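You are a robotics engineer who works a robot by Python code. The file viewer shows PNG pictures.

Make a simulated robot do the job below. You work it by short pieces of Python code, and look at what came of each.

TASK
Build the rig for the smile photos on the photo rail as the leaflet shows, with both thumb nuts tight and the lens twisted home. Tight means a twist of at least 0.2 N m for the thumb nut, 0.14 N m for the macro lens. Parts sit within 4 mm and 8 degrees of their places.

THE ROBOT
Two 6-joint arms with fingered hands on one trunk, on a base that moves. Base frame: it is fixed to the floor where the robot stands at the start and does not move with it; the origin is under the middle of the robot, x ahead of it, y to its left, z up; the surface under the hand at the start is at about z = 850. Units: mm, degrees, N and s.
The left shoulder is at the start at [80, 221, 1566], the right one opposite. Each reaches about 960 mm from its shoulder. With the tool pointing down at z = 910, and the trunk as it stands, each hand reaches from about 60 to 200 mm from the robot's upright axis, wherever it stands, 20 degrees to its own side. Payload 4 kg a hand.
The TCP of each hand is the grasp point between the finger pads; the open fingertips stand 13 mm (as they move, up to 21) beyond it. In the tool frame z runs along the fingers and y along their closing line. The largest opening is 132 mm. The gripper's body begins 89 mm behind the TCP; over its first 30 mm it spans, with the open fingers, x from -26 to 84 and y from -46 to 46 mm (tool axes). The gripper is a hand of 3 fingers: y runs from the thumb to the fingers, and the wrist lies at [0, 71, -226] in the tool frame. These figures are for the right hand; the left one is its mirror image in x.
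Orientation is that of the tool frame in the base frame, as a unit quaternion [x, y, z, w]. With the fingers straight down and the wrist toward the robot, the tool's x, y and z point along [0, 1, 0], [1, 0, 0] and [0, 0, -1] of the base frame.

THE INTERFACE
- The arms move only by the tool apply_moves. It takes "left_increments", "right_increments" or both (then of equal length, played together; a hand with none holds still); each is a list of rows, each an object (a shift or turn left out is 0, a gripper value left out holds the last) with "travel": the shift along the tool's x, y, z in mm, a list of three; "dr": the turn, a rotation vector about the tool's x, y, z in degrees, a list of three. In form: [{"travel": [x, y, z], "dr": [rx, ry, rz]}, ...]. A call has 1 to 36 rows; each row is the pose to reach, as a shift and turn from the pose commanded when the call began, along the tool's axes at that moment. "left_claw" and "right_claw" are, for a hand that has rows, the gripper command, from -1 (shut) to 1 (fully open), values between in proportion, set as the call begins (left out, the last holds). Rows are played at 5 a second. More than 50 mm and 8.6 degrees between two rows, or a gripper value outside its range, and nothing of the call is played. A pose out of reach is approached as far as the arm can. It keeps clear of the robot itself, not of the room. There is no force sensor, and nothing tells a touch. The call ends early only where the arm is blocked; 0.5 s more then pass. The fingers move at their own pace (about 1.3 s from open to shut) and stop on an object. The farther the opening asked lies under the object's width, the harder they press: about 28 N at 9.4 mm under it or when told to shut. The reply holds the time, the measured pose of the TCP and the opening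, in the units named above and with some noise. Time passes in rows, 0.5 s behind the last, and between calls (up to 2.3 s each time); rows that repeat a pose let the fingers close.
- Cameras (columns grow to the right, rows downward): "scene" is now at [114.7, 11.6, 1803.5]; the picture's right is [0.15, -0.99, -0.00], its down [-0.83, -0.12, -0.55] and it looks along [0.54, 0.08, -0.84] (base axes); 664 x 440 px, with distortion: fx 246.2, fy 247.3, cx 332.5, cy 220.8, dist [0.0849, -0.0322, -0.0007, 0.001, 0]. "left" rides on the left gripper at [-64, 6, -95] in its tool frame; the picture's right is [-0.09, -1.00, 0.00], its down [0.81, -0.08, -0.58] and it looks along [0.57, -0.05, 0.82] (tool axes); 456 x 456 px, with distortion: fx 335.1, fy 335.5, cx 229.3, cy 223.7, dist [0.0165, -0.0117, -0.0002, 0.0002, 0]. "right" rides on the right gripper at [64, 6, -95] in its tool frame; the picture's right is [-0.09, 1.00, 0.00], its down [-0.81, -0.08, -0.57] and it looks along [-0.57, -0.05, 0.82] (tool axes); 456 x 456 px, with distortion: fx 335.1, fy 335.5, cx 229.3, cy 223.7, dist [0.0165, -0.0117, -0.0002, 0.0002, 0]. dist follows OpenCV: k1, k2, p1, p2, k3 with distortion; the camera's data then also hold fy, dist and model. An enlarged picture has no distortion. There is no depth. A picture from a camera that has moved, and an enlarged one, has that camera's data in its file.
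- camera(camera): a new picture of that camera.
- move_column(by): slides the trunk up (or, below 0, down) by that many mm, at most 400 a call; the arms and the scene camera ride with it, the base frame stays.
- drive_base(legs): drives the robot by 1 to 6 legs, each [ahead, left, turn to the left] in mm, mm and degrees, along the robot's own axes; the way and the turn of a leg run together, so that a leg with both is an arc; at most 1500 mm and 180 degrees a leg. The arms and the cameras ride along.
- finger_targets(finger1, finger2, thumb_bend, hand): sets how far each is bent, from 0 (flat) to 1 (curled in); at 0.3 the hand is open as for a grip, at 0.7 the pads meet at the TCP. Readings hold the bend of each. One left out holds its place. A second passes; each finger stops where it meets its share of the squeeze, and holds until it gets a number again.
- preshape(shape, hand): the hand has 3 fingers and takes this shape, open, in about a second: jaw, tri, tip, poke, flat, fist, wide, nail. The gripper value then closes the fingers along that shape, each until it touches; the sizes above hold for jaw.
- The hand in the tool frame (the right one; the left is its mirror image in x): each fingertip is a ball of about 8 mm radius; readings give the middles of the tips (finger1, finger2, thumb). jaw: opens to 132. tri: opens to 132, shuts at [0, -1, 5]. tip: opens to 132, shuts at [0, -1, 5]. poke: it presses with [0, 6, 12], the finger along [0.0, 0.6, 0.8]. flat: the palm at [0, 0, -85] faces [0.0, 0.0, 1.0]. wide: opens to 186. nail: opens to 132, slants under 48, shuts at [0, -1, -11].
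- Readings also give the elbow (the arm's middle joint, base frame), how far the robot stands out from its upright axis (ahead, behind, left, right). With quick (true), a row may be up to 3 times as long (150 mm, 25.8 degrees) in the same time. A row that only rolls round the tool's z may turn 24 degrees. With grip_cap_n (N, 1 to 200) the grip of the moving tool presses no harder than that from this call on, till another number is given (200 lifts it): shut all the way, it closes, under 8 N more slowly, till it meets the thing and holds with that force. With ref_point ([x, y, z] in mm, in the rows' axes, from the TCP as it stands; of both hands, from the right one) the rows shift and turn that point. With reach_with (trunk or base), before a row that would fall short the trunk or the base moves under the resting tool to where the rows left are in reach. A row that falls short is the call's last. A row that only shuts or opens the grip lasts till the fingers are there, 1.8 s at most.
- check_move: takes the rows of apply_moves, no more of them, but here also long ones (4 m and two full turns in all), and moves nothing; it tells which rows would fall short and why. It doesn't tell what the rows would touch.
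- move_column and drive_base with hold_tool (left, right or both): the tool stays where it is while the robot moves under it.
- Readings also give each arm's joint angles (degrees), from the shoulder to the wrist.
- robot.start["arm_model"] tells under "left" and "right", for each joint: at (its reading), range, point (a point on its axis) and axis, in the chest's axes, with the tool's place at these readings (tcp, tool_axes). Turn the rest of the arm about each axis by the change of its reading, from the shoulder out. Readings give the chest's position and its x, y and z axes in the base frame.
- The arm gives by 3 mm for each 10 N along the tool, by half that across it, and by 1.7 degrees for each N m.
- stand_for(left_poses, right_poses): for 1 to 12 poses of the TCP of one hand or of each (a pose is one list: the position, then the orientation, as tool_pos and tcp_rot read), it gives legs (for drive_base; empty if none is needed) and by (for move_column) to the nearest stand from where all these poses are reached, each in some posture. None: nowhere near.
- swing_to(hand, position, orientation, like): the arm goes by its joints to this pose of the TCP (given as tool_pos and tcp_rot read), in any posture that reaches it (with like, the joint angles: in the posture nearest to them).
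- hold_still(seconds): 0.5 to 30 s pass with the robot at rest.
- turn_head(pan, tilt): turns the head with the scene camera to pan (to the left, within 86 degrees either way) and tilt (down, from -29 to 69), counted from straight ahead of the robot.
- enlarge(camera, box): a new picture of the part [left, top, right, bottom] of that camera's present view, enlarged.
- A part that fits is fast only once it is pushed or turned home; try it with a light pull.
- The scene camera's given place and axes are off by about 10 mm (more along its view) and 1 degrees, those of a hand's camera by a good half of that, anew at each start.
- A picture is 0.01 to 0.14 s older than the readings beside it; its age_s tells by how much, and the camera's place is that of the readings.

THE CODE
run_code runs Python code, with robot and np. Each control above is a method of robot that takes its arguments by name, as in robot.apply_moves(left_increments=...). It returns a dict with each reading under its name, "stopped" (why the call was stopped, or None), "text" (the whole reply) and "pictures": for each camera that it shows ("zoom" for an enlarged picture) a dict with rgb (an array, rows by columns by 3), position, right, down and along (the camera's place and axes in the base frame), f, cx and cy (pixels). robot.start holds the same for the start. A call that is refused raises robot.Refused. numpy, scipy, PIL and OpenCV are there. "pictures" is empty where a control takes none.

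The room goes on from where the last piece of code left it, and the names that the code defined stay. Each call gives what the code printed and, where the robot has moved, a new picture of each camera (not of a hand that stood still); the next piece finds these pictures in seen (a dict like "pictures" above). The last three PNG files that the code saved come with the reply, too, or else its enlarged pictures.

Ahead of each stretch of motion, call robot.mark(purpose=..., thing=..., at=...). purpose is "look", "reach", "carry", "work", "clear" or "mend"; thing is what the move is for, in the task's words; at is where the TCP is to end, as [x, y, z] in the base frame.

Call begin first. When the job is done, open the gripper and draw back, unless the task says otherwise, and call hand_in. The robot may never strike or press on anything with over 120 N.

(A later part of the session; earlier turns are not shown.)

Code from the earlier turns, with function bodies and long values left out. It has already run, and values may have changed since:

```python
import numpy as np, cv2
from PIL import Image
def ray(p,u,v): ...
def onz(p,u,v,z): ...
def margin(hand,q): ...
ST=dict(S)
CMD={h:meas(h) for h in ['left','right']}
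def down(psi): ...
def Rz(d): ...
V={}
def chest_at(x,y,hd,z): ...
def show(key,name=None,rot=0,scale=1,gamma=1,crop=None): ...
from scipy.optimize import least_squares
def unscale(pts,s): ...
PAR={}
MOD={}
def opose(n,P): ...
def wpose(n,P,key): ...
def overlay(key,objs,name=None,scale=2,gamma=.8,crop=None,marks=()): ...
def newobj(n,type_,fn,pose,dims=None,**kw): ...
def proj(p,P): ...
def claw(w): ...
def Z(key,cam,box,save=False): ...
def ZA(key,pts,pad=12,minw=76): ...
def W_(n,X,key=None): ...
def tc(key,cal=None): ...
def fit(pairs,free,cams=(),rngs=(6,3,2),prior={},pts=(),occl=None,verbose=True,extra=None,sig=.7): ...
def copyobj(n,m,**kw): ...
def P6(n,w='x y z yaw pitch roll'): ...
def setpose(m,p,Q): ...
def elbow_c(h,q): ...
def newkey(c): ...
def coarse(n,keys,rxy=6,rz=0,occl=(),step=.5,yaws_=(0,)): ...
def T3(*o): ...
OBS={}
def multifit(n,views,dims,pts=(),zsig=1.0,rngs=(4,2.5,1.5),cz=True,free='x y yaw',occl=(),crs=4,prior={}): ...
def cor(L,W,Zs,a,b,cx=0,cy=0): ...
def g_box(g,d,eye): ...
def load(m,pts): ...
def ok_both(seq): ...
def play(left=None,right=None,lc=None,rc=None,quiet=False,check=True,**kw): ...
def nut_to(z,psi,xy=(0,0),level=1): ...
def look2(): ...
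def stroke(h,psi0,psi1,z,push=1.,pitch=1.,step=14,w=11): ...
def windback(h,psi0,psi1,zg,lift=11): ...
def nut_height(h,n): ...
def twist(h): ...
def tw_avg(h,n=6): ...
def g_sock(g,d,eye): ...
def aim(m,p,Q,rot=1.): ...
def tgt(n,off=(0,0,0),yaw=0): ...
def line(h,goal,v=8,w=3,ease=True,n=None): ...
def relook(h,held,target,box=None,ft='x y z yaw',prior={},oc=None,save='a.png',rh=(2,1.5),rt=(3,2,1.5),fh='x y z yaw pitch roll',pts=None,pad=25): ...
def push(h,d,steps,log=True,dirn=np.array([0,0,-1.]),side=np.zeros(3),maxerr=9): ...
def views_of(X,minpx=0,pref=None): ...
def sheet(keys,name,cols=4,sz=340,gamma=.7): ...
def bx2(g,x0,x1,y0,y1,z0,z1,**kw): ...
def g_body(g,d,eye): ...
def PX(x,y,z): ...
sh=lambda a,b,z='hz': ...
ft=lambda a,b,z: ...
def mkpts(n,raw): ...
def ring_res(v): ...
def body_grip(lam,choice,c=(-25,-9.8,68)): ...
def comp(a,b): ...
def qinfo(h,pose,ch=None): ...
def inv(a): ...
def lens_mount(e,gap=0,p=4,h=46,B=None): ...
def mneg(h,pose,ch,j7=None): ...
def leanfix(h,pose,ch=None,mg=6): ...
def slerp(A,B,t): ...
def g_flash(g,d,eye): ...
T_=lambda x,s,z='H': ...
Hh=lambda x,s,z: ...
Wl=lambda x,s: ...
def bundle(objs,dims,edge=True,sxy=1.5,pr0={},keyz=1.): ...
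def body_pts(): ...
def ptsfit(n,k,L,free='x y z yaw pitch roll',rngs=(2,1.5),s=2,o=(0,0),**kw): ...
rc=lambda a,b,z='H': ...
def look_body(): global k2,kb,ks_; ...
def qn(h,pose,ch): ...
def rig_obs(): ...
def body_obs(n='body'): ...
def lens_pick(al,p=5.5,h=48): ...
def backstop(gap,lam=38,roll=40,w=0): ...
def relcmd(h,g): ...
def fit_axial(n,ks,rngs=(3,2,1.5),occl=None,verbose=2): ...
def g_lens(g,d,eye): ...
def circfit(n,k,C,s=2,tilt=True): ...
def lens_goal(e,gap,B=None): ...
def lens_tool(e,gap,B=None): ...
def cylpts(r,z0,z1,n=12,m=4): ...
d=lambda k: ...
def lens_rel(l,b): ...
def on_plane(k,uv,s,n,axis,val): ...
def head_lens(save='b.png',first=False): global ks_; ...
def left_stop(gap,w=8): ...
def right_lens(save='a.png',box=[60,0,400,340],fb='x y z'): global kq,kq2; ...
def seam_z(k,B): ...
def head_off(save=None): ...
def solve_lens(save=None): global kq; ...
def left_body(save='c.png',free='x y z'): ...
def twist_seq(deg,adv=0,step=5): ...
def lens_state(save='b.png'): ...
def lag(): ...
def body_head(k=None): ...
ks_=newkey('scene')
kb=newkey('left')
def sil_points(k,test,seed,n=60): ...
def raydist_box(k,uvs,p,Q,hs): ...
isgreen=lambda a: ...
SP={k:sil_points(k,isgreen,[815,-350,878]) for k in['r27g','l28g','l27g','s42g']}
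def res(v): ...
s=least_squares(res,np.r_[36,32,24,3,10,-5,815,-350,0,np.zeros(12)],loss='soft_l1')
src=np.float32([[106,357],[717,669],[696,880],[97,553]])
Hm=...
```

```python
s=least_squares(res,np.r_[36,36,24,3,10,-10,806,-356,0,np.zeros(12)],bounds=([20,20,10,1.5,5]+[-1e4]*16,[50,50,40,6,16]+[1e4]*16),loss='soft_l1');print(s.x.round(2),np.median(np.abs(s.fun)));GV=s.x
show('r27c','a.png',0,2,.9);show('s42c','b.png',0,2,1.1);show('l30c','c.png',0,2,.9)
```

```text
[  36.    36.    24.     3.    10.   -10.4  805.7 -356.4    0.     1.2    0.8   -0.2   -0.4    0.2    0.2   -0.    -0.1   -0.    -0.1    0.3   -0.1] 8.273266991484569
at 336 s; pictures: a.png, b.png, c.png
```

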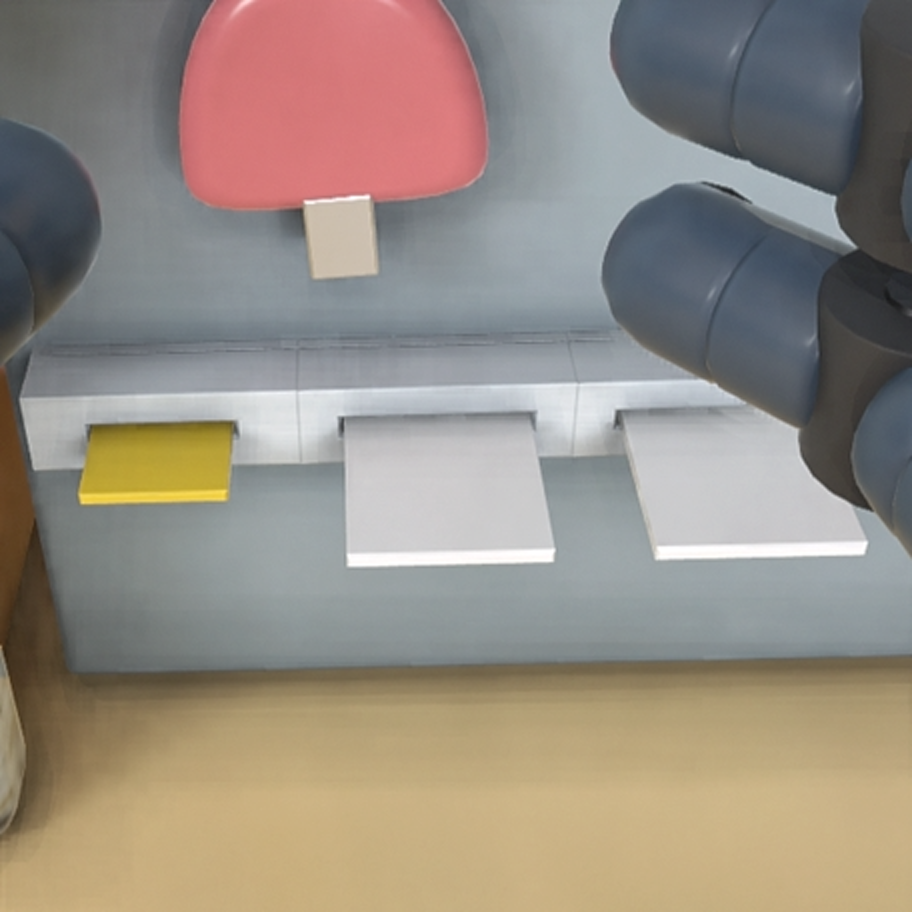

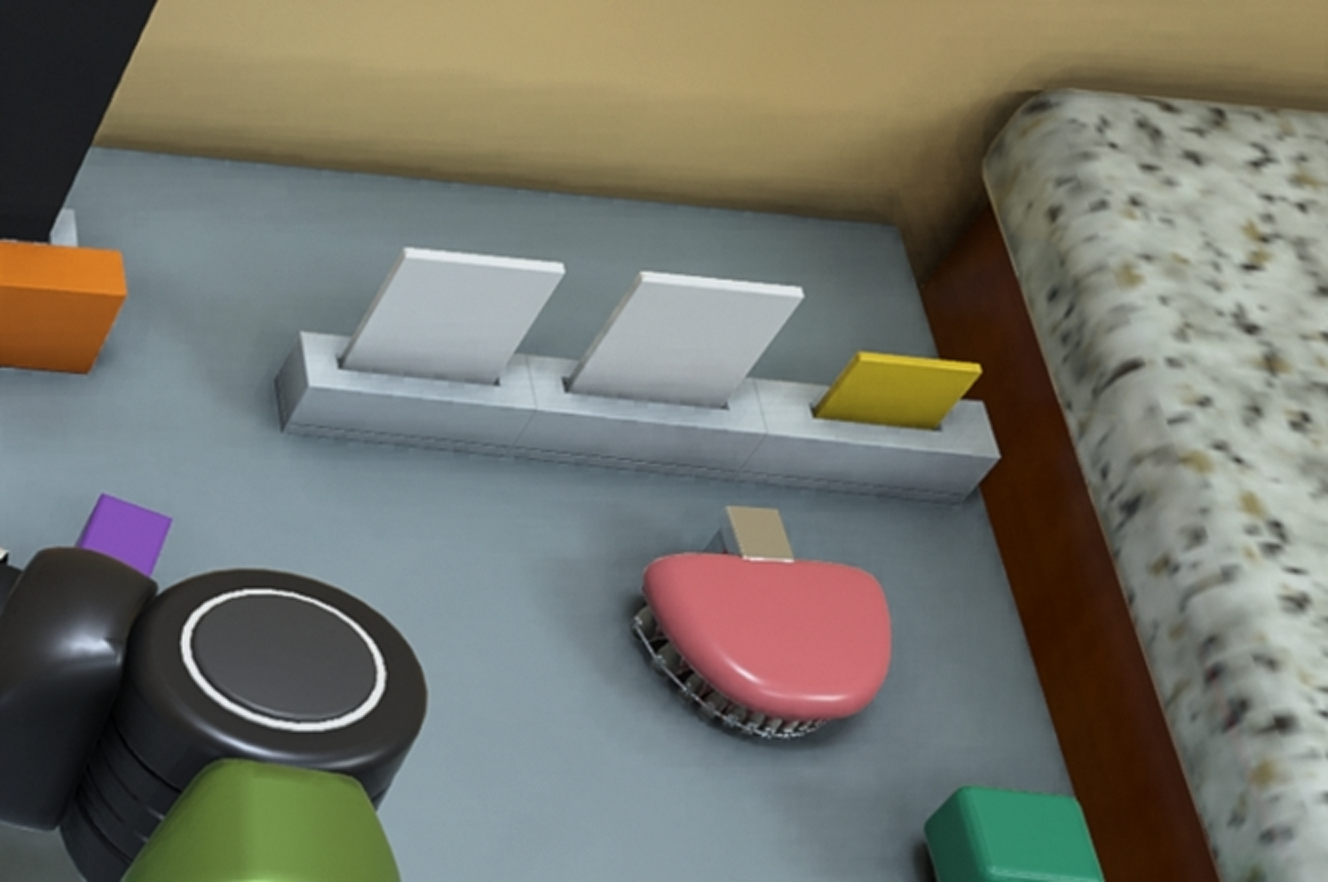

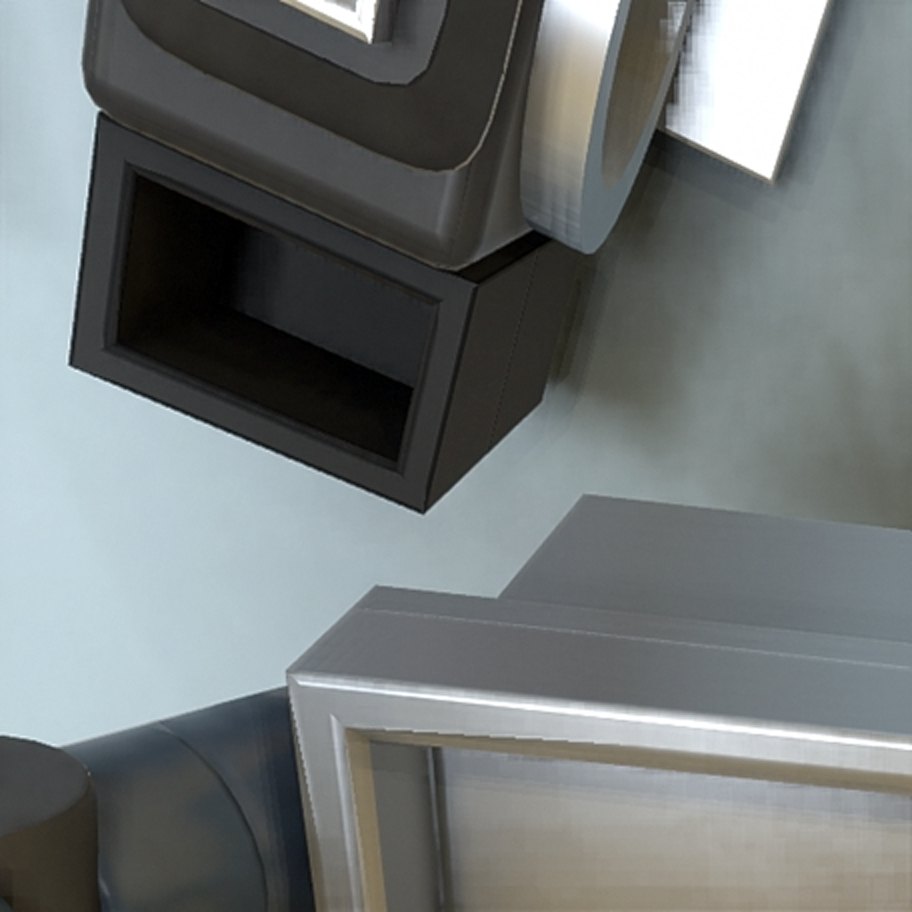

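```python
def rbox(g,cx,cy,L,W,z0,z1,r,eye):
    c=np.array([cx,cy,(z0+z1)/2]);h=np.array([L,W,z1-z0])/2-r
    for ax in range(3):
        i,j=[k for k in range(3) if k!=ax];e=np.eye(3)[ax]
        for si in(1,-1):
            for sj in(1,-1):
                m=c.copy();m[i]+=si*h[i];m[j]+=sj*h[j];v=m-eye;n=np.cross(e,v);n/=np.linalg.norm(n)
                if n[i]*si+n[j]*sj<0: n=-n
                if n[i]*si>=0 and n[j]*sj>=0: g.seg(m-e*h[ax]+n*r,m+e*h[ax]+n*r)
                else: g.seg(c,c+e*1e-3)
    g.solid(cx,cy,L-1.2*r,W-1.2*r,z0+.6*r,z1-.6*r)
def g_green(g,d,eye):
    rbox(g,0,0,d('L'),d('W'),d('z0'),d('H'),d('r'),eye);g.box(0,0,d('f'),d('f'),0,d('z0'),top=False)
newobj('green','green',g_green,[806,-355,850.3,-10.3],dict(L=33,W=33,z0=10,H=32,r=3,f=17))
# start from the outline's middle
X,e=T3(('r27g',2,(420,420)),('l28g',2,(400,480)),('s42g',2,(728,468)));print(X,e);PAR['green.x'],PAR['green.y']=X[:2]
for k in['r27g','l28g','l27g','s42g']: print(k,coarse('green',[k],1,0)[:2]) if False else None
Image.fromarray(np.hstack([overlay('r27g',['green'],None,1.4),overlay('l28g',['green'],None,1.4)])).save('a.png')
def g_card(g,d,eye): g.box(0,0,d('T'),d('W'),0,d('H'))
newobj('yel','yel',g_card,[976,-383,853.3,-11],dict(T=3,W=35,H=44));newobj('wh1','wh',g_card,[1002,-246,853.3,-11],dict(T=3,W=47,H=66));newobj('wh2','wh',g_card,[988,-314,853.3,-11])
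newobj('cst','cst',g_box,[989,-314,850.3,-11],dict(L=24,W=210,H=22))
ct=lambda a,b,z='H':PX('%d*T/2'%a,'%d*W/2'%b,z)
bundle({'cst':{'r27c':(2,(0,0),[(cor('L','W','H',-1,-1),20,398),(cor('L','W','H',1,-1),33,471),(cor('L','W',0,-1,-1),33,346)]),'s42c':(2,(0,0),[(cor('L','W','H',1,1),301,332),(cor('L','W','H',-1,1),308,386),(cor('L','W','H',-1,-1),1000,457),(cor('L','W','H',1,-1),982,402),(cor('L','W',0,-1,1),281,432),(cor('L','W',0,-1,-1),963,501)])}},['L','W','H'],edge=False)
zs=PAR['cst:H']-3
bundle({'yel':{'r27c':(2,(0,0),[(ct(-1,-1),79,490),(ct(-1,1),229,487),(ct(1,-1),80,504),(ct(1,1),228,501),(ct(-1,-1,zs),90,425),(ct(-1,1,zs),233,421)]),'s42c':(2,(0,0),[(ct(-1,1),859,359),(ct(-1,-1),981,371),(ct(1,1),860,351),(ct(1,-1),980,363),(ct(-1,1,zs),815,417),(ct(-1,-1,zs),937,429)])}},['T','W','H'],edge=False)
bundle({'wh1':{'r27c':(2,(0,0),[(ct(-1,-1),654,546),(ct(-1,1),866,541),(ct(1,-1),656,559),(ct(1,1),866,554)]),'s42c':(2,(0,0),[(ct(-1,1),405,256),(ct(-1,-1),564,271),(ct(1,1),406,247),(ct(1,-1),564,263),(ct(-1,1,zs),342,368),(ct(-1,-1,zs),498,384)])},
'wh2':{'r27c':(2,(0,0),[(ct(-1,-1),347,553),(ct(-1,1),554,548),(ct(1,-1),348,567),(ct(1,1),554,561),(ct(-1,-1,zs),344,418),(ct(-1,1,zs),531,413)]),'s42c':(2,(0,0),[(ct(-1,1),640,280),(ct(-1,-1),803,296),(ct(1,1),641,271),(ct(1,-1),803,287),(ct(-1,1,zs),568,391),(ct(-1,-1,zs),726,407)])}},['T','W','H'],edge=False)
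overlay('s42c',['cst','yel','wh1','wh2'],'b.png',2,1.1);print(OBS['counter'],OBS['wallB'])
```

```text
[ 805.7 -355.6  870.8] [0.1, 0.1, 0.1]
{'L': 24.0, 'W': 210.9, 'H': 21.2}
cst [ 986.2 -315.   850.3  -11.1]
   cst@r27c [ 986.4 -314.   850.2  -11.2] max pt err 0.6
   cst@s42c [ 986.6 -315.7  850.8  -10.9] max pt err 1.4
{'T': 3.9, 'W': 36.0, 'H': 43.3}
yel [ 971.9 -383.3  853.3  -11.2]
   yel@r27c [ 971.9 -383.1  853.2  -11.3] max pt err 1.1
   yel@s42c [ 972.7 -384.   854.   -11.2] max pt err 1.1
{'T': 4.1, 'W': 47.3, 'H': 65.8}
wh1 [ 999.6 -246.9  853.3  -11. ]
wh2 [ 985.9 -315.2  853.3  -11.1]
   wh1@r27c [ 999.3 -246.8  853.2  -11. ] max pt err 1.0
   wh1@s42c [1000.  -247.   853.6  -11. ] max pt err 1.7
   wh2@r27c [ 985.8 -315.1  853.   -11.1] max pt err 1.2
   wh2@s42c [ 986.4 -315.5  853.7  -11.2] max pt err 1.6
('b', array([ 700. , -900. ,  462.5]), array([350. , 500. , 462.5]), array([[ 1. ,  0.2,  0. ],
       [-0.2,  1. ,  0. ],
       [ 0. ,  0. ,  1. ]])) ('b', array([1215.,   30., 1250.]), array([  20., 1500., 1250.]), array([[ 1. ,  0.2,  0. ],
       [-0.2,  1. ,  0. ],
       [ 0. ,  0. ,  1. ]]))
at 336 s; pictures: a.png, b.png
```

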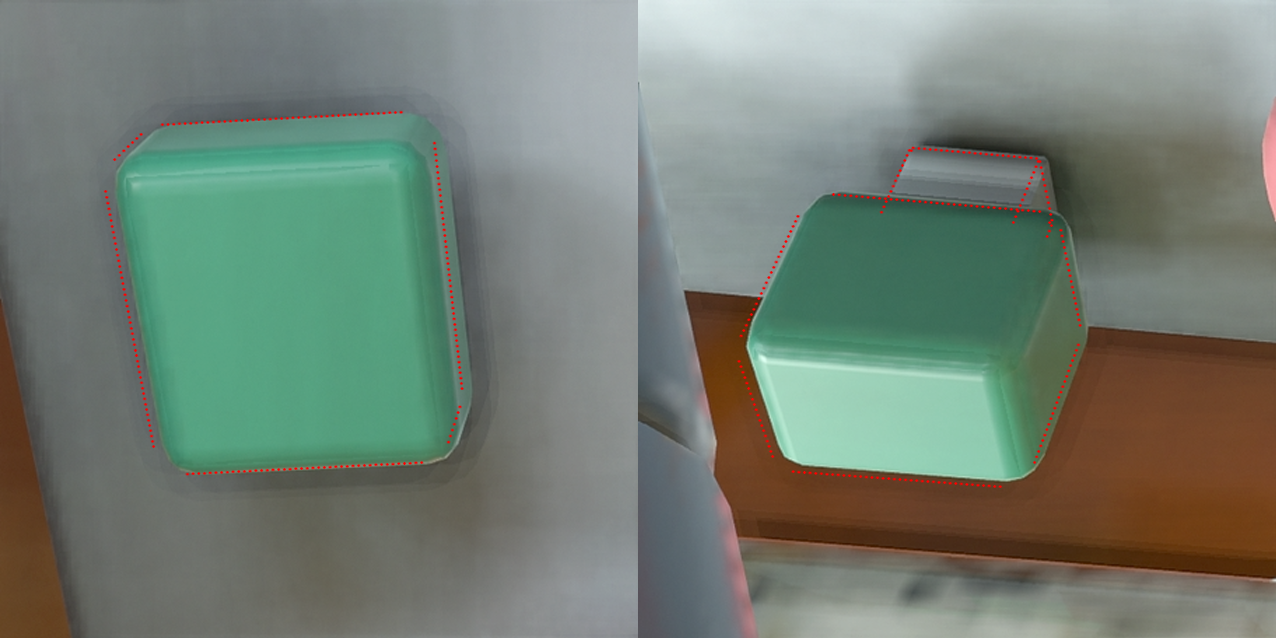

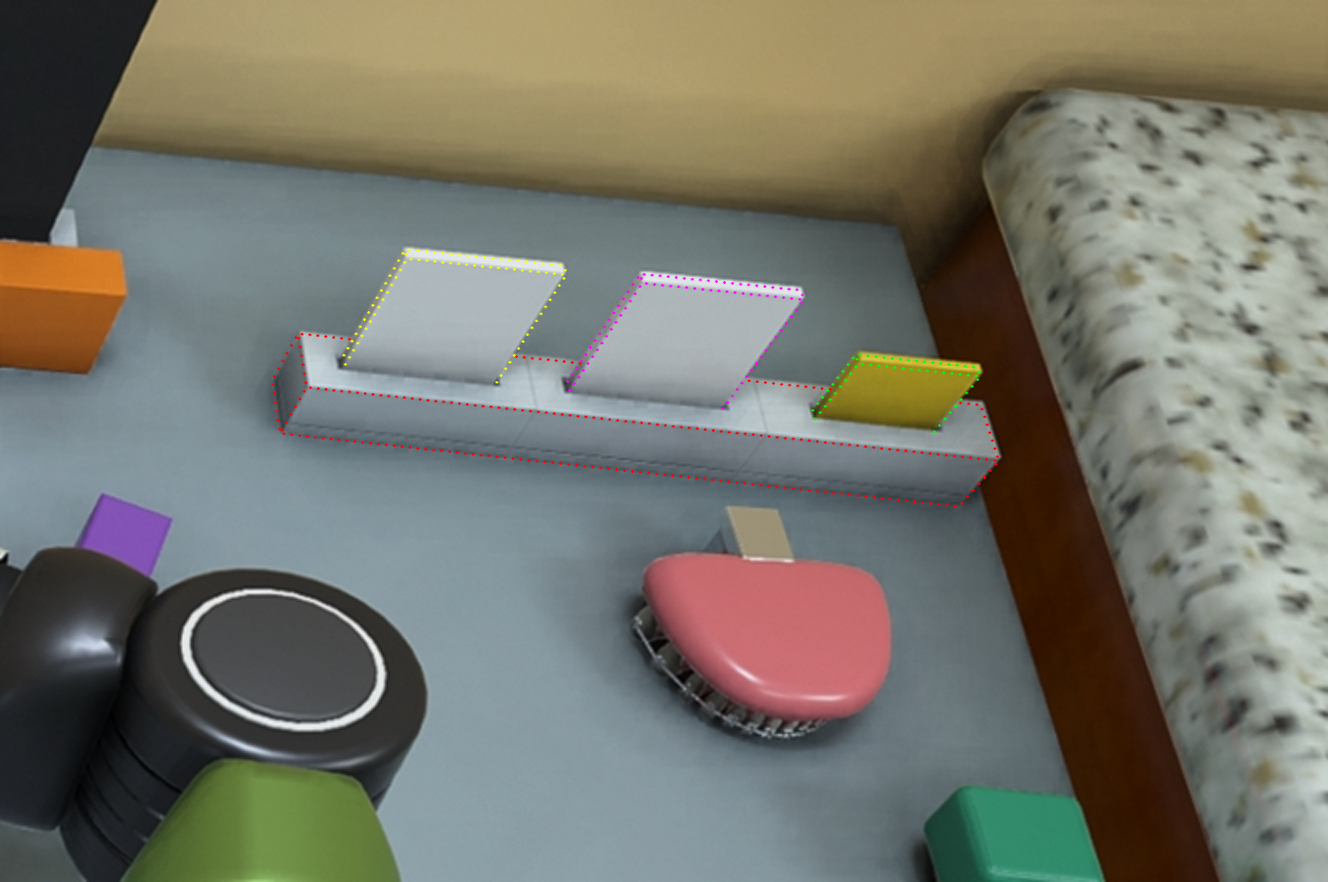

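```python
multifit('green',['r27g','l28g','l27g','s42g'],'L W z0 H r f',rngs=(5,3,2,1.5),crs=2)
newobj('pA','post',g_box,[774,535,850.3,-10],dict(L=19,W=19,H=68));newobj('pB','post',g_box,[797,603,850.3,-30]);newobj('pC','post',g_box,[715,-330,850.3,10])
def topfit(n,k,s,uvs,zs='H'):
    """corners of the top face in any order"""
    t=MOD[n]['type'];d=lambda q:PAR[t+':'+q];X=np.array([onz(tc(k),*unscale(uv,s),PAR[n+'.z']+d(zs)) for uv in uvs]);c=X.mean(0)
    a=np.degrees(np.angle(np.sum(np.exp(4j*np.arctan2(*(np.roll(X,1,0)-X)[:,1::-1].T)))))/4;print(n,c.round(1),'yaw %.1f'%a,'sides',np.linalg.norm(np.roll(X,1,0)-X,axis=1).round(1));return c,a
for n,k,s_,uv in(('pA','s40L',1.5,[(316,390),(354,387),(355,422),(316,428)]),('pB','s40L',1.5,[(193,350),(229,360),(210,392),(177,383)]),('pC','s42g',2,[(822,613),(880,596),(932,657),(867,678)])):
    c,a=topfit(n,k,s_,uv);PAR[n+'.x'],PAR[n+'.y'],PAR[n+'.yaw']=c[0],c[1],a
for n in('pA','pB','pC'): print(n,[(v[0],v[1]) for v in views_of(W_(n,[0,0,34]),1.3)][:8])
copyobj('purR','purL');print({k:v for k,v in PAR.items() if k.startswith(MOD['purR']['type']+':') or k.startswith(MOD['orange']['type']+':')})
c,a=topfit('purL','s40L',1.5,[(739,90),(796,91),(797,120),(737,121)]);PAR['purL.x'],PAR['purL.y'],PAR['purL.yaw']=c[0],c[1],a+90
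show('s42t','a.png',0,2,.8);show('l11p','b.png',0,1.5,.8);show('l12t','c.png',0,1.5,.8)
```

```text
green {'green:L': np.float64(33.56), 'green:W': np.float64(33.41), 'green:z0': np.float64(9.84), 'green:H': np.float64(31.46), 'green:r': np.float64(3.5), 'green:f': np.float64(18.02)}
    r27g [806.2, -354.7, 849.6, -10.4] 104 0.08
    l28g [806.5, -355.7, 850.2, -11.1] 115 0.12
    l27g [807.8, -354.9, 850.8, -10.8] 49 0.18
    s42g [805.3, -354.9, 850.4, -11.0] 35 0.26
pA [773.8 535.8 918.3] yaw 5.7 sides [20.5 18.5 18.9 18.7]
pB [795.7 603.1 918.3] yaw -19.1 sides [18.6 19.6 18.5 17.7]
pC [ 720.2 -326.9  918.3] yaw 12.8 sides [20.  17.9 19.4 20.2]
pA [(np.float64(4.65), 'l12p'), (np.float64(3.83), 'lt1'), (np.float64(2.16), 'l11p'), (np.float64(2.01), 'l2bar'), (np.float64(1.82), 's42t'), (np.float64(1.73), 'l12'), (np.float64(1.56), 's12'), (np.float64(1.55), 's4')]
pB [(np.float64(3.84), 'l12p'), (np.float64(3.68), 'lt1'), (np.float64(2.07), 'l11p'), (np.float64(1.8), 's42t'), (np.float64(1.54), 's12'), (np.float64(1.53), 's4'), (np.float64(1.43), 'l12'), (np.float64(1.32), 's40L')]
pC [(np.float64(2.65), 'l27g'), (np.float64(1.88), 's42g'), (np.float64(1.79), 'r1'), (np.float64(1.76), 'r15w'), (np.float64(1.54), 's26'), (np.float64(1.42), 'r0'), (np.float64(1.4), 'r22')]
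{'orangeL:L': np.float64(20.163500264634116), 'orangeL:W': np.float64(51.540032402234054), 'orangeL:H': np.float64(35.41333314774549), 'purple:L': np.float64(31.936882707109888), 'purple:W': np.float64(21.893481109902726), 'purple:H': np.float64(33.95353222912952)}
purL [963.5 324.  884.4] yaw -2.0 sides [20.6 31.7 19.3 33. ]
at 336 s; pictures: a.png, b.png, c.png
```

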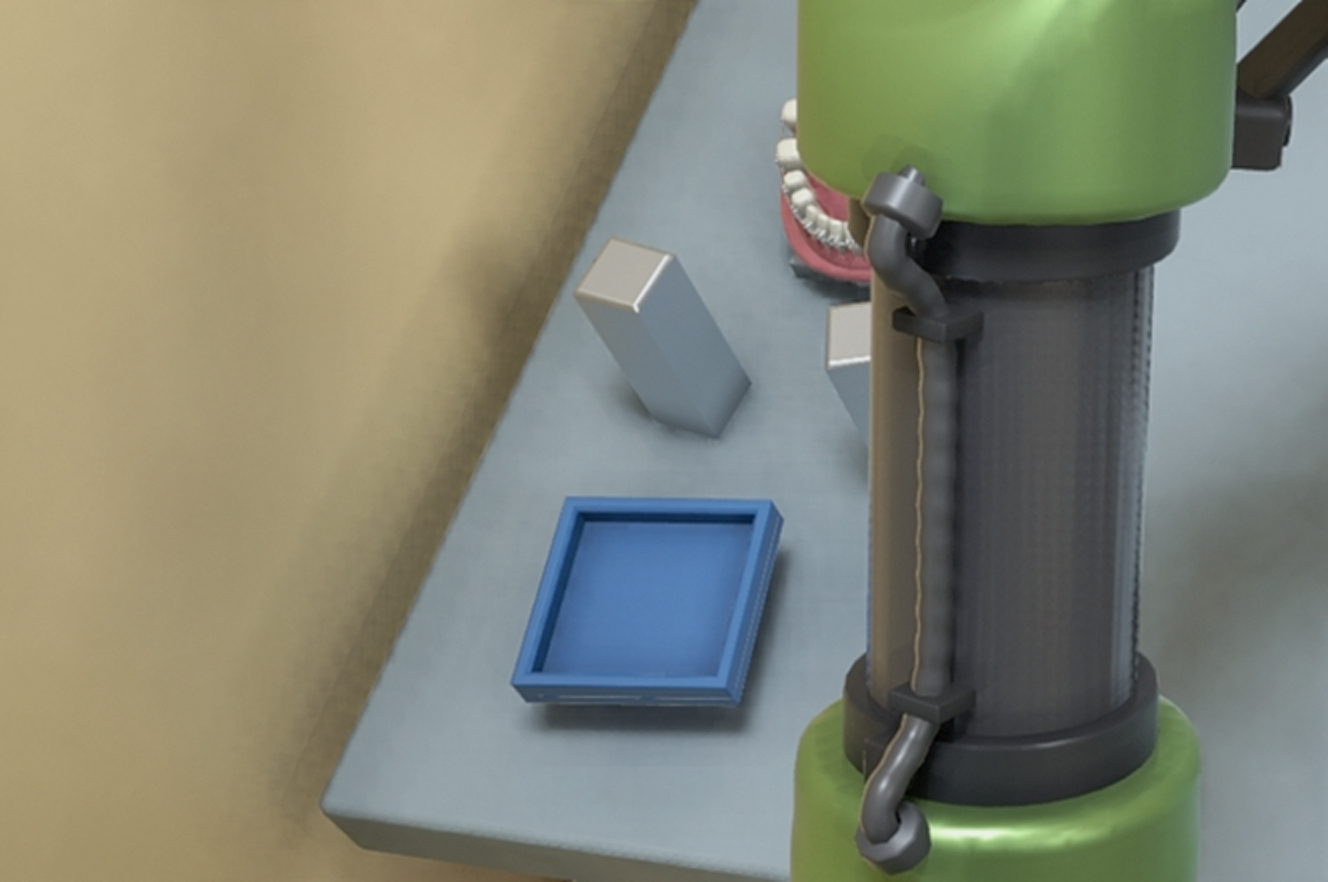

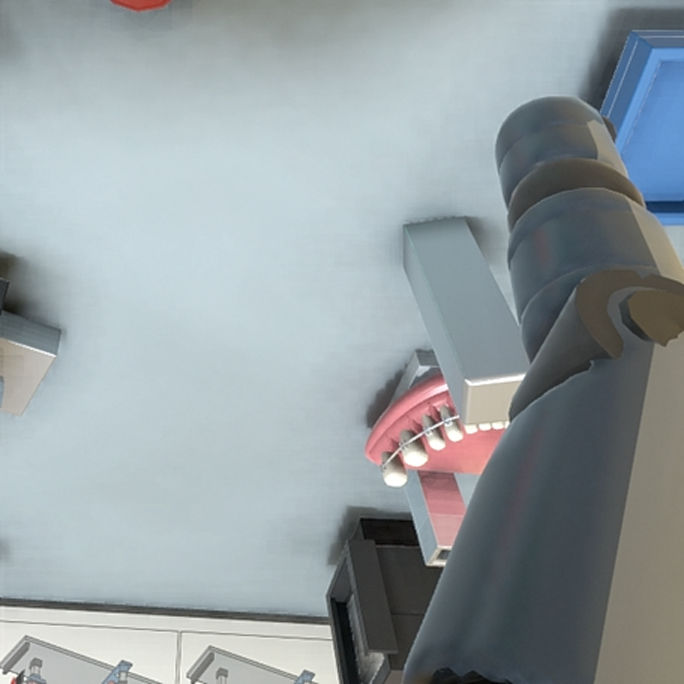

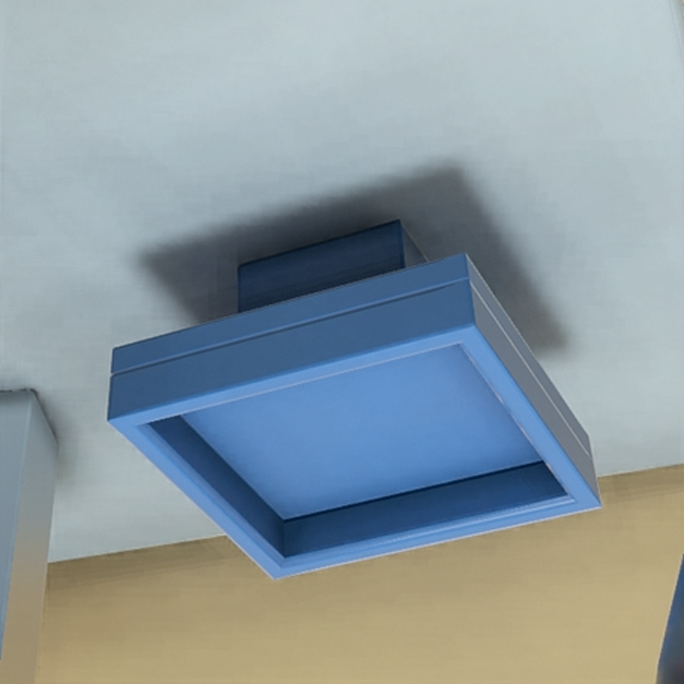

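```python
def g_tray(g,d,eye):
    g.box(0,0,d('f'),d('f'),0,d('z0'),top=False);g.box(0,0,d('L'),d('W'),d('z0'),d('H'));g.loop(g.rect(0,0,d('L'),d('W'),d('zs'),0))
newobj('tray','tray',g_tray,[722,595,850.3,0],dict(L=58,W=58,f=28,z0=18,zs=23,H=31))
c,a=topfit('tray','s42t',2,[(565,497),(774,501),(729,688),(511,684)]);PAR['tray.x'],PAR['tray.y'],PAR['tray.yaw']=c[0],c[1],a
def auto(n,k,s,uvs,L='L',W='W',z='H',o=(0,0)):
    t=MOD[n]['type'];d=lambda q:PAR[t+':'+q];out=[]
    for uv in uvs:
        cs=[cor(L,W,z,a,b) for a in(1,-1) for b in(1,-1)];p,Q=wpose(n,PAR,k)
        out.append((min(cs,key=lambda f:np.linalg.norm(proj(tc(k),p+Q@f(d))[0]-unscale(uv,s)-o)),*uv))
    return out
bundle({'tray':{'l12t':(1.5,(0,0),auto('tray','l12t',1.5,[(107,421),(474,322),(602,507),(276,579)])+auto('tray','l12t',1.5,[(112,348),(467,253)],z='z0')+auto('tray','l12t',1.5,[(238,265),(400,219)],'f','f',0)+auto('tray','l12t',1.5,[(110,375),(470,277)],z='zs')),
's42t':(2,(0,0),auto('tray','s42t',2,[(565,497),(774,501),(729,688),(511,684)])),'s40L':(1.5,(0,0),auto('tray','s40L',1.5,[(169,492),(282,493),(263,603),(146,601)]))}},'L W f z0 zs H'.split())
multifit('pB',['l12p','s42t','s40L','lt1'],'L W H',rngs=(4,2.5,1.5),crs=3);multifit('pA',['l12p','s40L','l11p','s_102'],'L W H',crs=3);multifit('pC',['l27g','s42g','s26'],'',crs=3)
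overlay('l12p',['pA@l12p','pB@l12p'],'a.png',1.5);overlay('l12t',['tray@l12t'],'b.png',1.5)
```

```text
tray [717.9 596.5 881.3] yaw -3.4 sides [56.  56.8 55.9 56.9]
{'L': 56.2, 'W': 56.8, 'f': 28.5, 'z0': 17.8, 'zs': 22.0, 'H': 28.8}
tray [721.  597.2 850.3  -3.3]
   tray@l12t [720.8 596.2 850.5  -3.7] max pt err 2.4
   tray@s42t [719.5 598.2 850.   -3.5] max pt err 2.0
   tray@s40L [720.4 597.8 850.3  -3.4] max pt err 1.3
pB {'post:L': np.float64(19.97), 'post:W': np.float64(19.49), 'post:H': np.float64(67.19)}
    l12p [797.2, 602.1, 850.3, -19.7] 85 0.11
    s42t [796.0, 604.2, 850.5, -20.6] 46 0.16
    s40L [797.1, 603.8, 850.3, -20.1] 30 0.15
    lt1 [796.9, 603.0, 849.8, -19.8] 77 0.10
pA {'post:L': np.float64(19.68), 'post:W': np.float64(19.69), 'post:H': np.float64(66.81)}
    l12p [774.0, 533.6, 851.3, 6.9] 170 0.22
    s40L [774.8, 536.3, 850.2, 6.1] 30 0.15
    l11p [774.6, 535.8, 849.9, 4.9] 74 0.17
    s_102 [774.8, 535.3, 850.3, 7.0] 34 0.23
pC {}
    l27g [726.3, -323.4, 853.2, 13.7] 102 0.21
    s42g [720.9, -327.6, 850.8, 13.1] 66 0.24
    s26 [720.5, -325.7, 850.3, 15.0] 10 0.22
at 336 s; pictures: a.png, b.png
```

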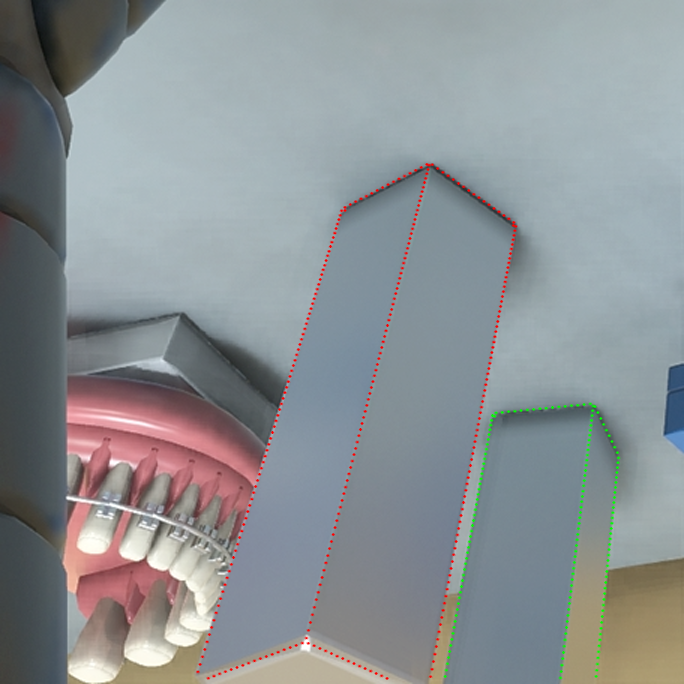

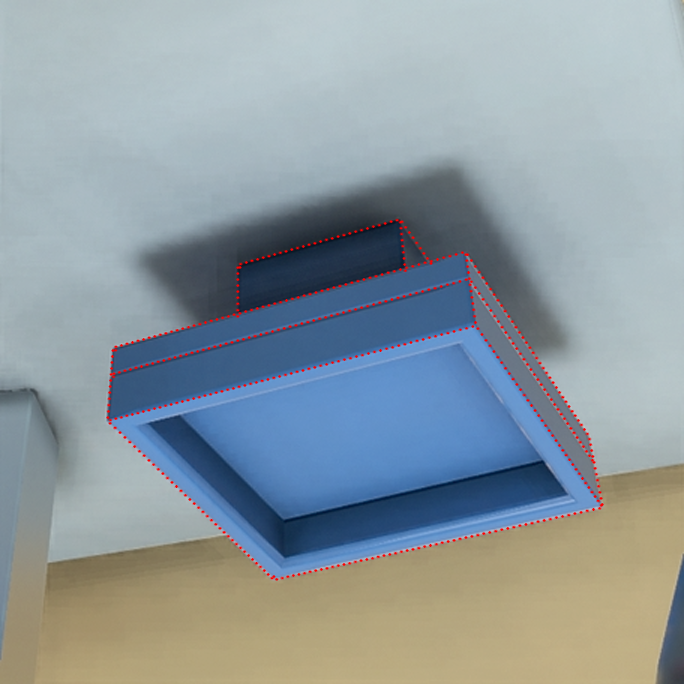

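```python
PAR['post:L']=PAR['post:W']=19.8;PAR['post:H']=67.3
for n,v in(('pC',(721,-327,13.3)),('pA',(774.5,535.3,6.5)),('pB',(797,603,-20))): PAR[n+'.x'],PAR[n+'.y'],PAR[n+'.yaw']=v;PAR[n+'.z']=850.3
PAR['green.z']=850.3;PAR['green.y']=-355.2
ry=PAR['rail.yaw'];SF=W_('bar',[0,125,0])[:2];SN=W_('bar',[0,-125,0])[:2];SM=W_('rail',[260.9,0,0])[:2];SB=W_('rail',[334.1,0,0])[:2];yF=ry+1-25.3;yN=ry+1+25.3
bw=lambda x,y:W_('body',[x,y,0])[:2]
def dn(xy,z,psi): return np.r_[xy,z],down(psi)
def feas(h,pose,ch):
    q=mneg(h,pose,ch)
    if q is None: return -50
    E=elbow_c(h,q);return min(margin(h,q),(np.hypot(max(E[0]+40,0),E[1])-180)/3,q[3]-12)
T4=lambda y:[y,y+90,y+180,y+270];T2=lambda y:[y,y+180]
TASK={'yellow':((972,-383),897,T2(-11),bw(-18,42),1035,T2(-12.5),'R'),'green':((806,-355),876,T4(-11),bw(-18,0),1060,T4(-12.5),'R'),
'orange1':((1039,-131),878,[-100],(930,-40),880,[-135,170,-10],'R'),
'postC>M':((721,-327),908,T4(13),SM,945,T4(ry),'R'),'postA>F':((774,535),908,T4(6.5),SF,955,T4(yF),'L'),'postB>N':((797,603),908,T4(-20),SN,955,T4(yN),'L'),
'flN>N':((679,364),910,T2(17),SN,1005,T2(yN+90),'L'),'flN>F':((679,364),910,T2(17),SF,1005,T2(yF+90),'L'),'flF>F':((969,538),910,T2(-8),SF,1005,T2(yF+90),'L'),'flF>N':((969,538),910,T2(-8),SN,1005,T2(yN+90),'L'),
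'wh>F':((1000,-247),917,T2(-11),SF,1040,T2(yF),'R'),'wh>N':((986,-315),917,T2(-11),SN,1040,T2(yN),'R'),
'purR>N':((924,-126),882,T2(-30.6),SN,1025,T2(yN+90),'R'),'purL>F':((963,324),882,T2(88),SF,1025,T2(yF+90),'L'),
'tray':((721,597),880,T4(-3.4),SM,950,T4(ry),'L'),'ljaw':((855,540),875,T2(100),SM,965,T2(ry+90),'L'),'back':((1075,-75),1012,T2(-11),SB,1045,T2(ry),'R'),'ujaw':((895,-322),875,T2(-100),SM,990,T2(ry+90),'R')}
def stand(bx,by,dz=0,pr=True):
    ch=chest_at(bx,by,-10.5,1584-dz);out={}
    for n,(a,za,pa,b,zb,pb,H) in TASK.items():
        h='left' if H=='L' else 'right';f1=max((feas(h,dn(a,za,p),ch),p) for p in pa);f2=max((feas(h,dn(b,zb,p),ch),p) for p in pb);out[n]=(f1,f2)
    if pr: print((bx,by,dz),' '.join('%s[%.0f|%.0f]'%(n,v[0][0],v[1][0]) for n,v in out.items() if min(v[0][0],v[1][0])<5))
    return out
for bx,by in[(235,295),(350,150),(400,100),(400,30),(450,100),(450,30),(450,-40),(500,30)]: stand(bx,by)
for bx,by in[(350,100),(400,100),(400,30)]: stand(bx,by,80)
```

```text
(235, 295, 0) yellow[-50|27] green[-50|27] orange1[-50|-50] postA>F[27|5] flN>F[22|2] flF>F[18|2] wh>F[-50|37] wh>N[-50|9] purR>N[-50|1] purL>F[-50|1] tray[33|-50] ljaw[27|-50] back[-50|27] ujaw[-50|19]
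(350, 150, 0) yellow[-50|15] orange1[-50|34] flN>F[7|-4] flF>F[38|-4] wh>F[3|29] wh>N[-50|23] purL>F[32|-4] ujaw[-50|4]
(400, 100, 0) orange1[-50|41] flN>N[-7|12] flN>F[-7|-5] flF>F[46|-5] wh>F[-7|23] purL>F[33|-5] ujaw[35|-7]
(400, 30, 0) yellow[7|4] orange1[-50|38] flN>N[-7|16] flN>F[-7|1] flF>F[44|1] wh>F[3|17] wh>N[-7|28] purL>F[39|1] back[25|3]
(450, 100, 0) orange1[-50|31] postA>F[3|21] flN>N[-11|13] flN>F[-11|2] flF>F[48|2] wh>F[-5|23] purL>F[31|1] ujaw[41|-1]
(450, 30, 0) yellow[9|1] orange1[-50|29] flN>N[-8|9] flN>F[-8|-5] flF>F[53|-5] wh>F[2|13] wh>N[-5|25] purL>F[37|-5] back[24|5]
(450, -40, 0) yellow[-4|9] orange1[-50|25] flN>N[-2|-1] flN>F[-2|13] flF>N[39|-1] wh>F[15|5] wh>N[2|26] back[33|4]
(500, 30, 0) yellow[12|1] flN>N[-8|17] flN>F[-8|-2] flF>F[49|-2] wh>F[3|8] wh>N[2|22] purR>N[23|3] purL>F[27|-2]
(350, 100, 80) orange1[-50|42] flN>N[-13|9] flN>F[-13|-6] flF>F[36|-6] wh>F[-8|24] wh>N[1|15] purL>F[25|-6] back[13|1] ujaw[34|-4]
(400, 100, 80) flN>N[-21|1] flN>F[-21|-6] flF>F[38|-6] flF>N[38|1] wh>F[-7|21] wh>N[3|10] purL>F[22|-6] ljaw[34|2] back[12|4] ujaw[31|-7]
(400, 30, 80) yellow[4|4] flN>N[-20|6] flN>F[-20|-0] flF>F[46|-0] wh>F[1|14] wh>N[-7|17] purL>F[28|-1] back[20|-8]
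at 336 s; pictures: none, as the robot has not moved
```

```python
k=newkey('scene');Z(k,'scene',[220,250,520,440]);show(k,'a.png',0,2,.6);kfl=k
print(ST['stands out'],[ (kk,np.round(V[kk]['position']).tolist()) for kk in V if kk in('s26','s27','s31','s20','s21')])
show('r_51' if 'r_51' in V else 'r22','b.png',0,1.5,.7);show('l1','c.png',0,1.5,.7)
```

```text
[574.0, 290.0, 295.0, 321.0] [('s20', [431.0, 116.0, 1823.0]), ('s21', [431.0, 116.0, 1823.0]), ('s26', [430.0, 117.0, 1823.0]), ('s27', [597.0, 86.0, 1823.0]), ('s31', [600.0, 88.0, 1823.0])]
at 336 s; pictures: a.png, b.png, c.png
```

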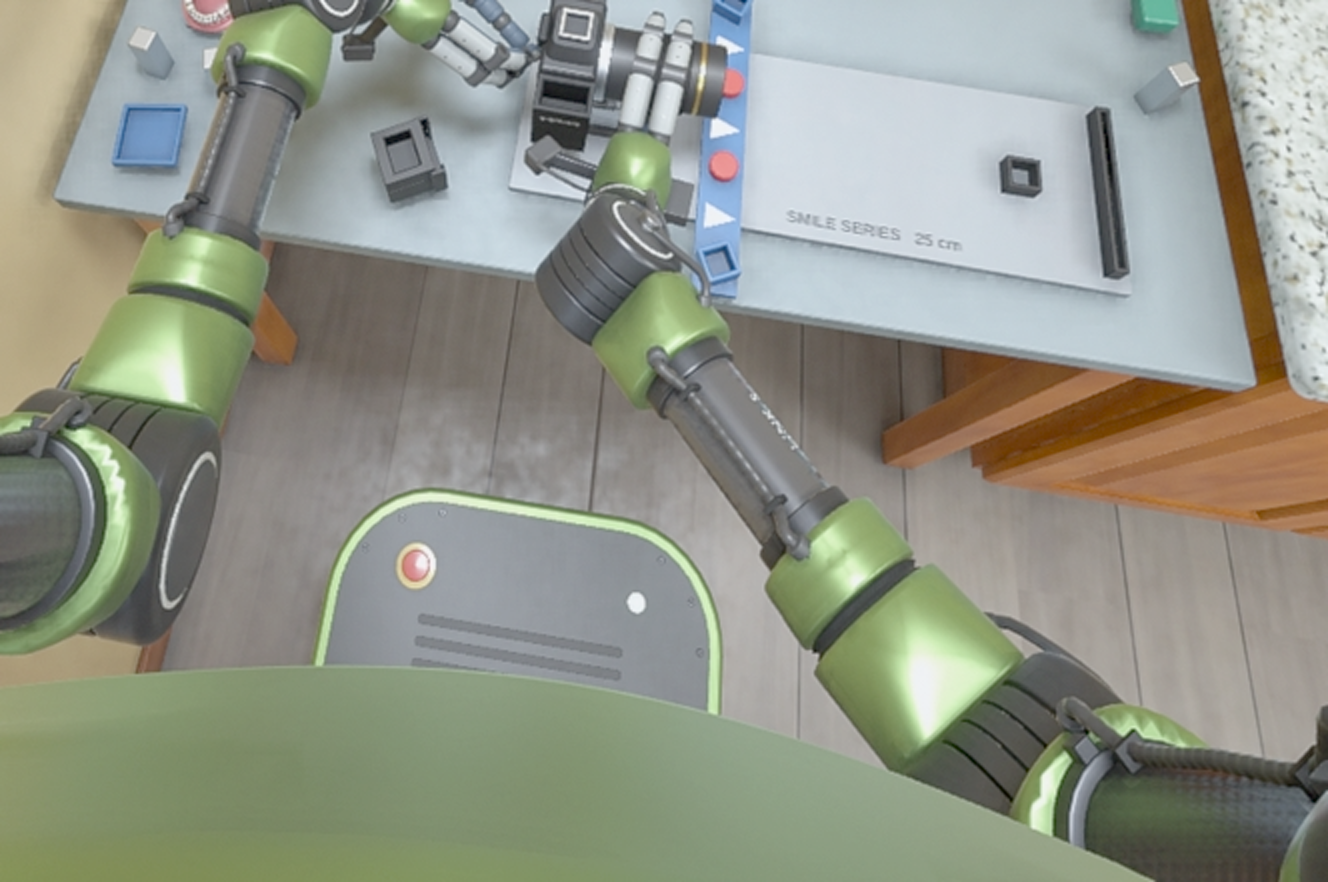

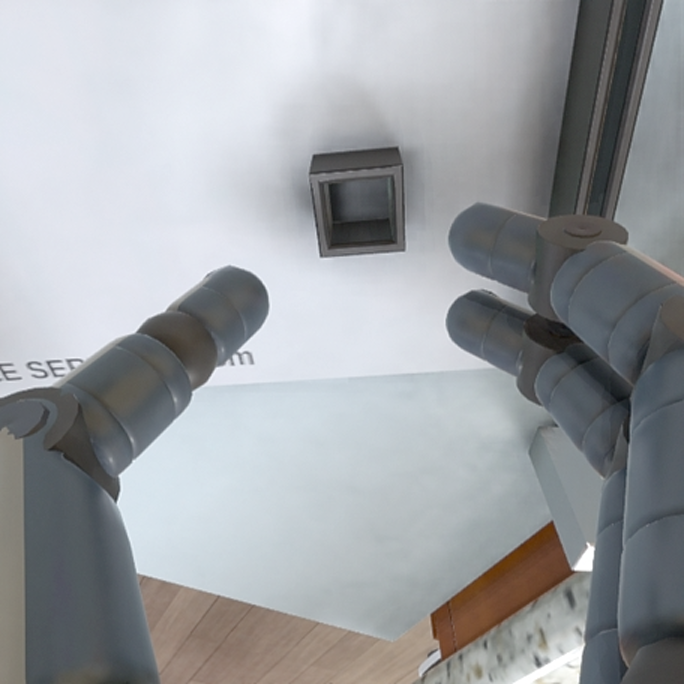

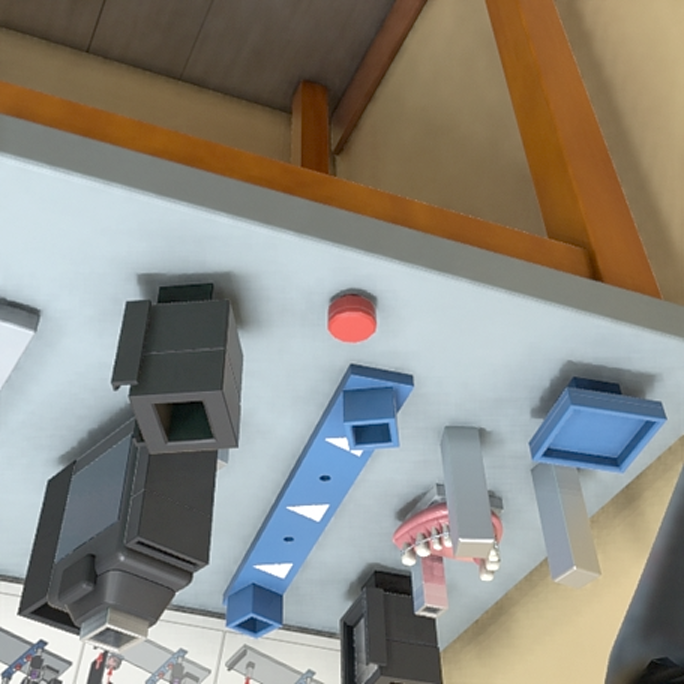

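```python
c=tc(kfl);Rb=Rz(-10.2);b0=np.array([235.5,295,0])
for nm,uv,z in[('leg far-left',(884,430),0),('leg near-left',(884,462),0),('leg near-right',(905,470),0),('cabinet',(985,478),0),('left leg',(290,365),0),('table corner',(1256,383),850),('base R',(720,680),250),('base L',(322,630),250),('base front',(520,503),250)]:
    X=onz(c,*unscale(uv,2),z);print(nm,X.round(),'robot frame',(Rb.T@(X-b0)).round())
for t in[(450,30),(450,60),(430,60)]: print(t,(Rb.T@(np.r_[t,0]-b0)).round())
```

```text
leg far-left [ 563. -283.    0.] robot frame [ 424. -511.    0.]
leg near-left [ 520. -273.    0.] robot frame [ 381. -509.    0.]
leg near-right [ 508. -301.    0.] robot frame [ 374. -539.    0.]
cabinet [ 493. -416.    0.] robot frame [ 379. -654.    0.]
left leg [692. 611.   0.] robot frame [394. 392.   0.]
table corner [ 476. -330.  850.] robot frame [ 348. -573.  850.]
base R [276.  46. 250.] robot frame [  84. -238.  250.]
base L [344. 511. 250.] robot frame [ 69. 232. 250.]
base front [468. 269. 250.] robot frame [233.  16. 250.]
(450, 30) [ 258. -223.    0.]
(450, 60) [ 253. -193.    0.]
(430, 60) [ 233. -197.    0.]
at 336 s; pictures: none, as the robot has not moved
```

```python
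for n in('flN>N','flN>F','flF>F','flF>N','purR>N','purL>F'): t=list(TASK[n]);t[2]=T4(t[2][0]);t[5]=T4(t[5][0]);TASK[n]=tuple(t)
for bx,by in[(450,60),(470,60),(490,60)]: stand(bx,by)
copyobj('body','tmp');setpose('tmp',np.array([812.79,362.43,851.66]),Rz(59.78))
k='l_103'
for nm,uv,z in[('hump base',(543,590),92),('hump base',(528,685),92),('hump base',(252,490),92),('hump top',(460,650),106.5),('hump top',(457,705),106.5),('hump top',(268,575),106.5),('slot in',(662,584),87.4),('slot in',(688,590),87.4),('slot in',(644,697),87.4),('slot in',(621,691),87.4),('well in',(78,362),87),('well in',(190,406),87),('shoe in',(289,628),113.4),('shoe in',(398,676),113.4),('shoe in',(397,727),113.4)]:
    print(nm,on_plane(k,uv,2,'tmp',2,z))
copyobj('body','tmp');setpose('tmp',*opose('body@l11b',PAR))
for uv in[(216,481),(490,552),(487,569),(213,497)]: print('slot',on_plane('l11b',uv,2,'tmp',2,87.6))
print('main top',on_plane('l11b',(320,590),2,'tmp',1,33),on_plane('l11b',(300,624),2,'tmp',2,92))
```

```text
(450, 60, 0) yellow[15|4] orange1[-50|29] flN>N[-11|11] flN>F[-11|11] wh>F[-4|17] wh>N[1|22]
(470, 60, 0) yellow[16|4] flN>N[-16|16] flN>F[-16|12] wh>F[-4|16] wh>N[2|21]
(490, 60, 0) yellow[17|4] postC>M[2|17] flN>N[-15|19] flN>F[-15|13]
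hump base [-29.4  23.7  92. ]
hump base [ 3.2 25.  92. ]
hump base [-25.7 -27.1  92. ]
hump top [-28.6  16.1 106.5]
hump top [ -9.4  16.9 106.5]
hump top [-27.4 -16.6 106.5]
slot in [-35.6  39.5  87.4]
slot in [-36.5  43.1  87.4]
slot in [-0.  43.5 87.4]
slot in [ 1.1 39.7 87.4]
well in [-36.6 -62.5  87. ]
well in [-35.8 -40.5  87. ]
shoe in [-26.9  -9.4 113.4]
shoe in [-26.2   9.  113.4]
shoe in [ -7.3   9.4 113.4]
slot [-36.8  42.7  87.6]
slot [-0.3 41.8 87.6]
slot [ 0.4 37.5 87.6]
slot [-36.6  38.8  87.6]
main top [-19.6  33.   93.3] [-20.5  20.5  92. ]
at 336 s; pictures: none, as the robot has not moved
```

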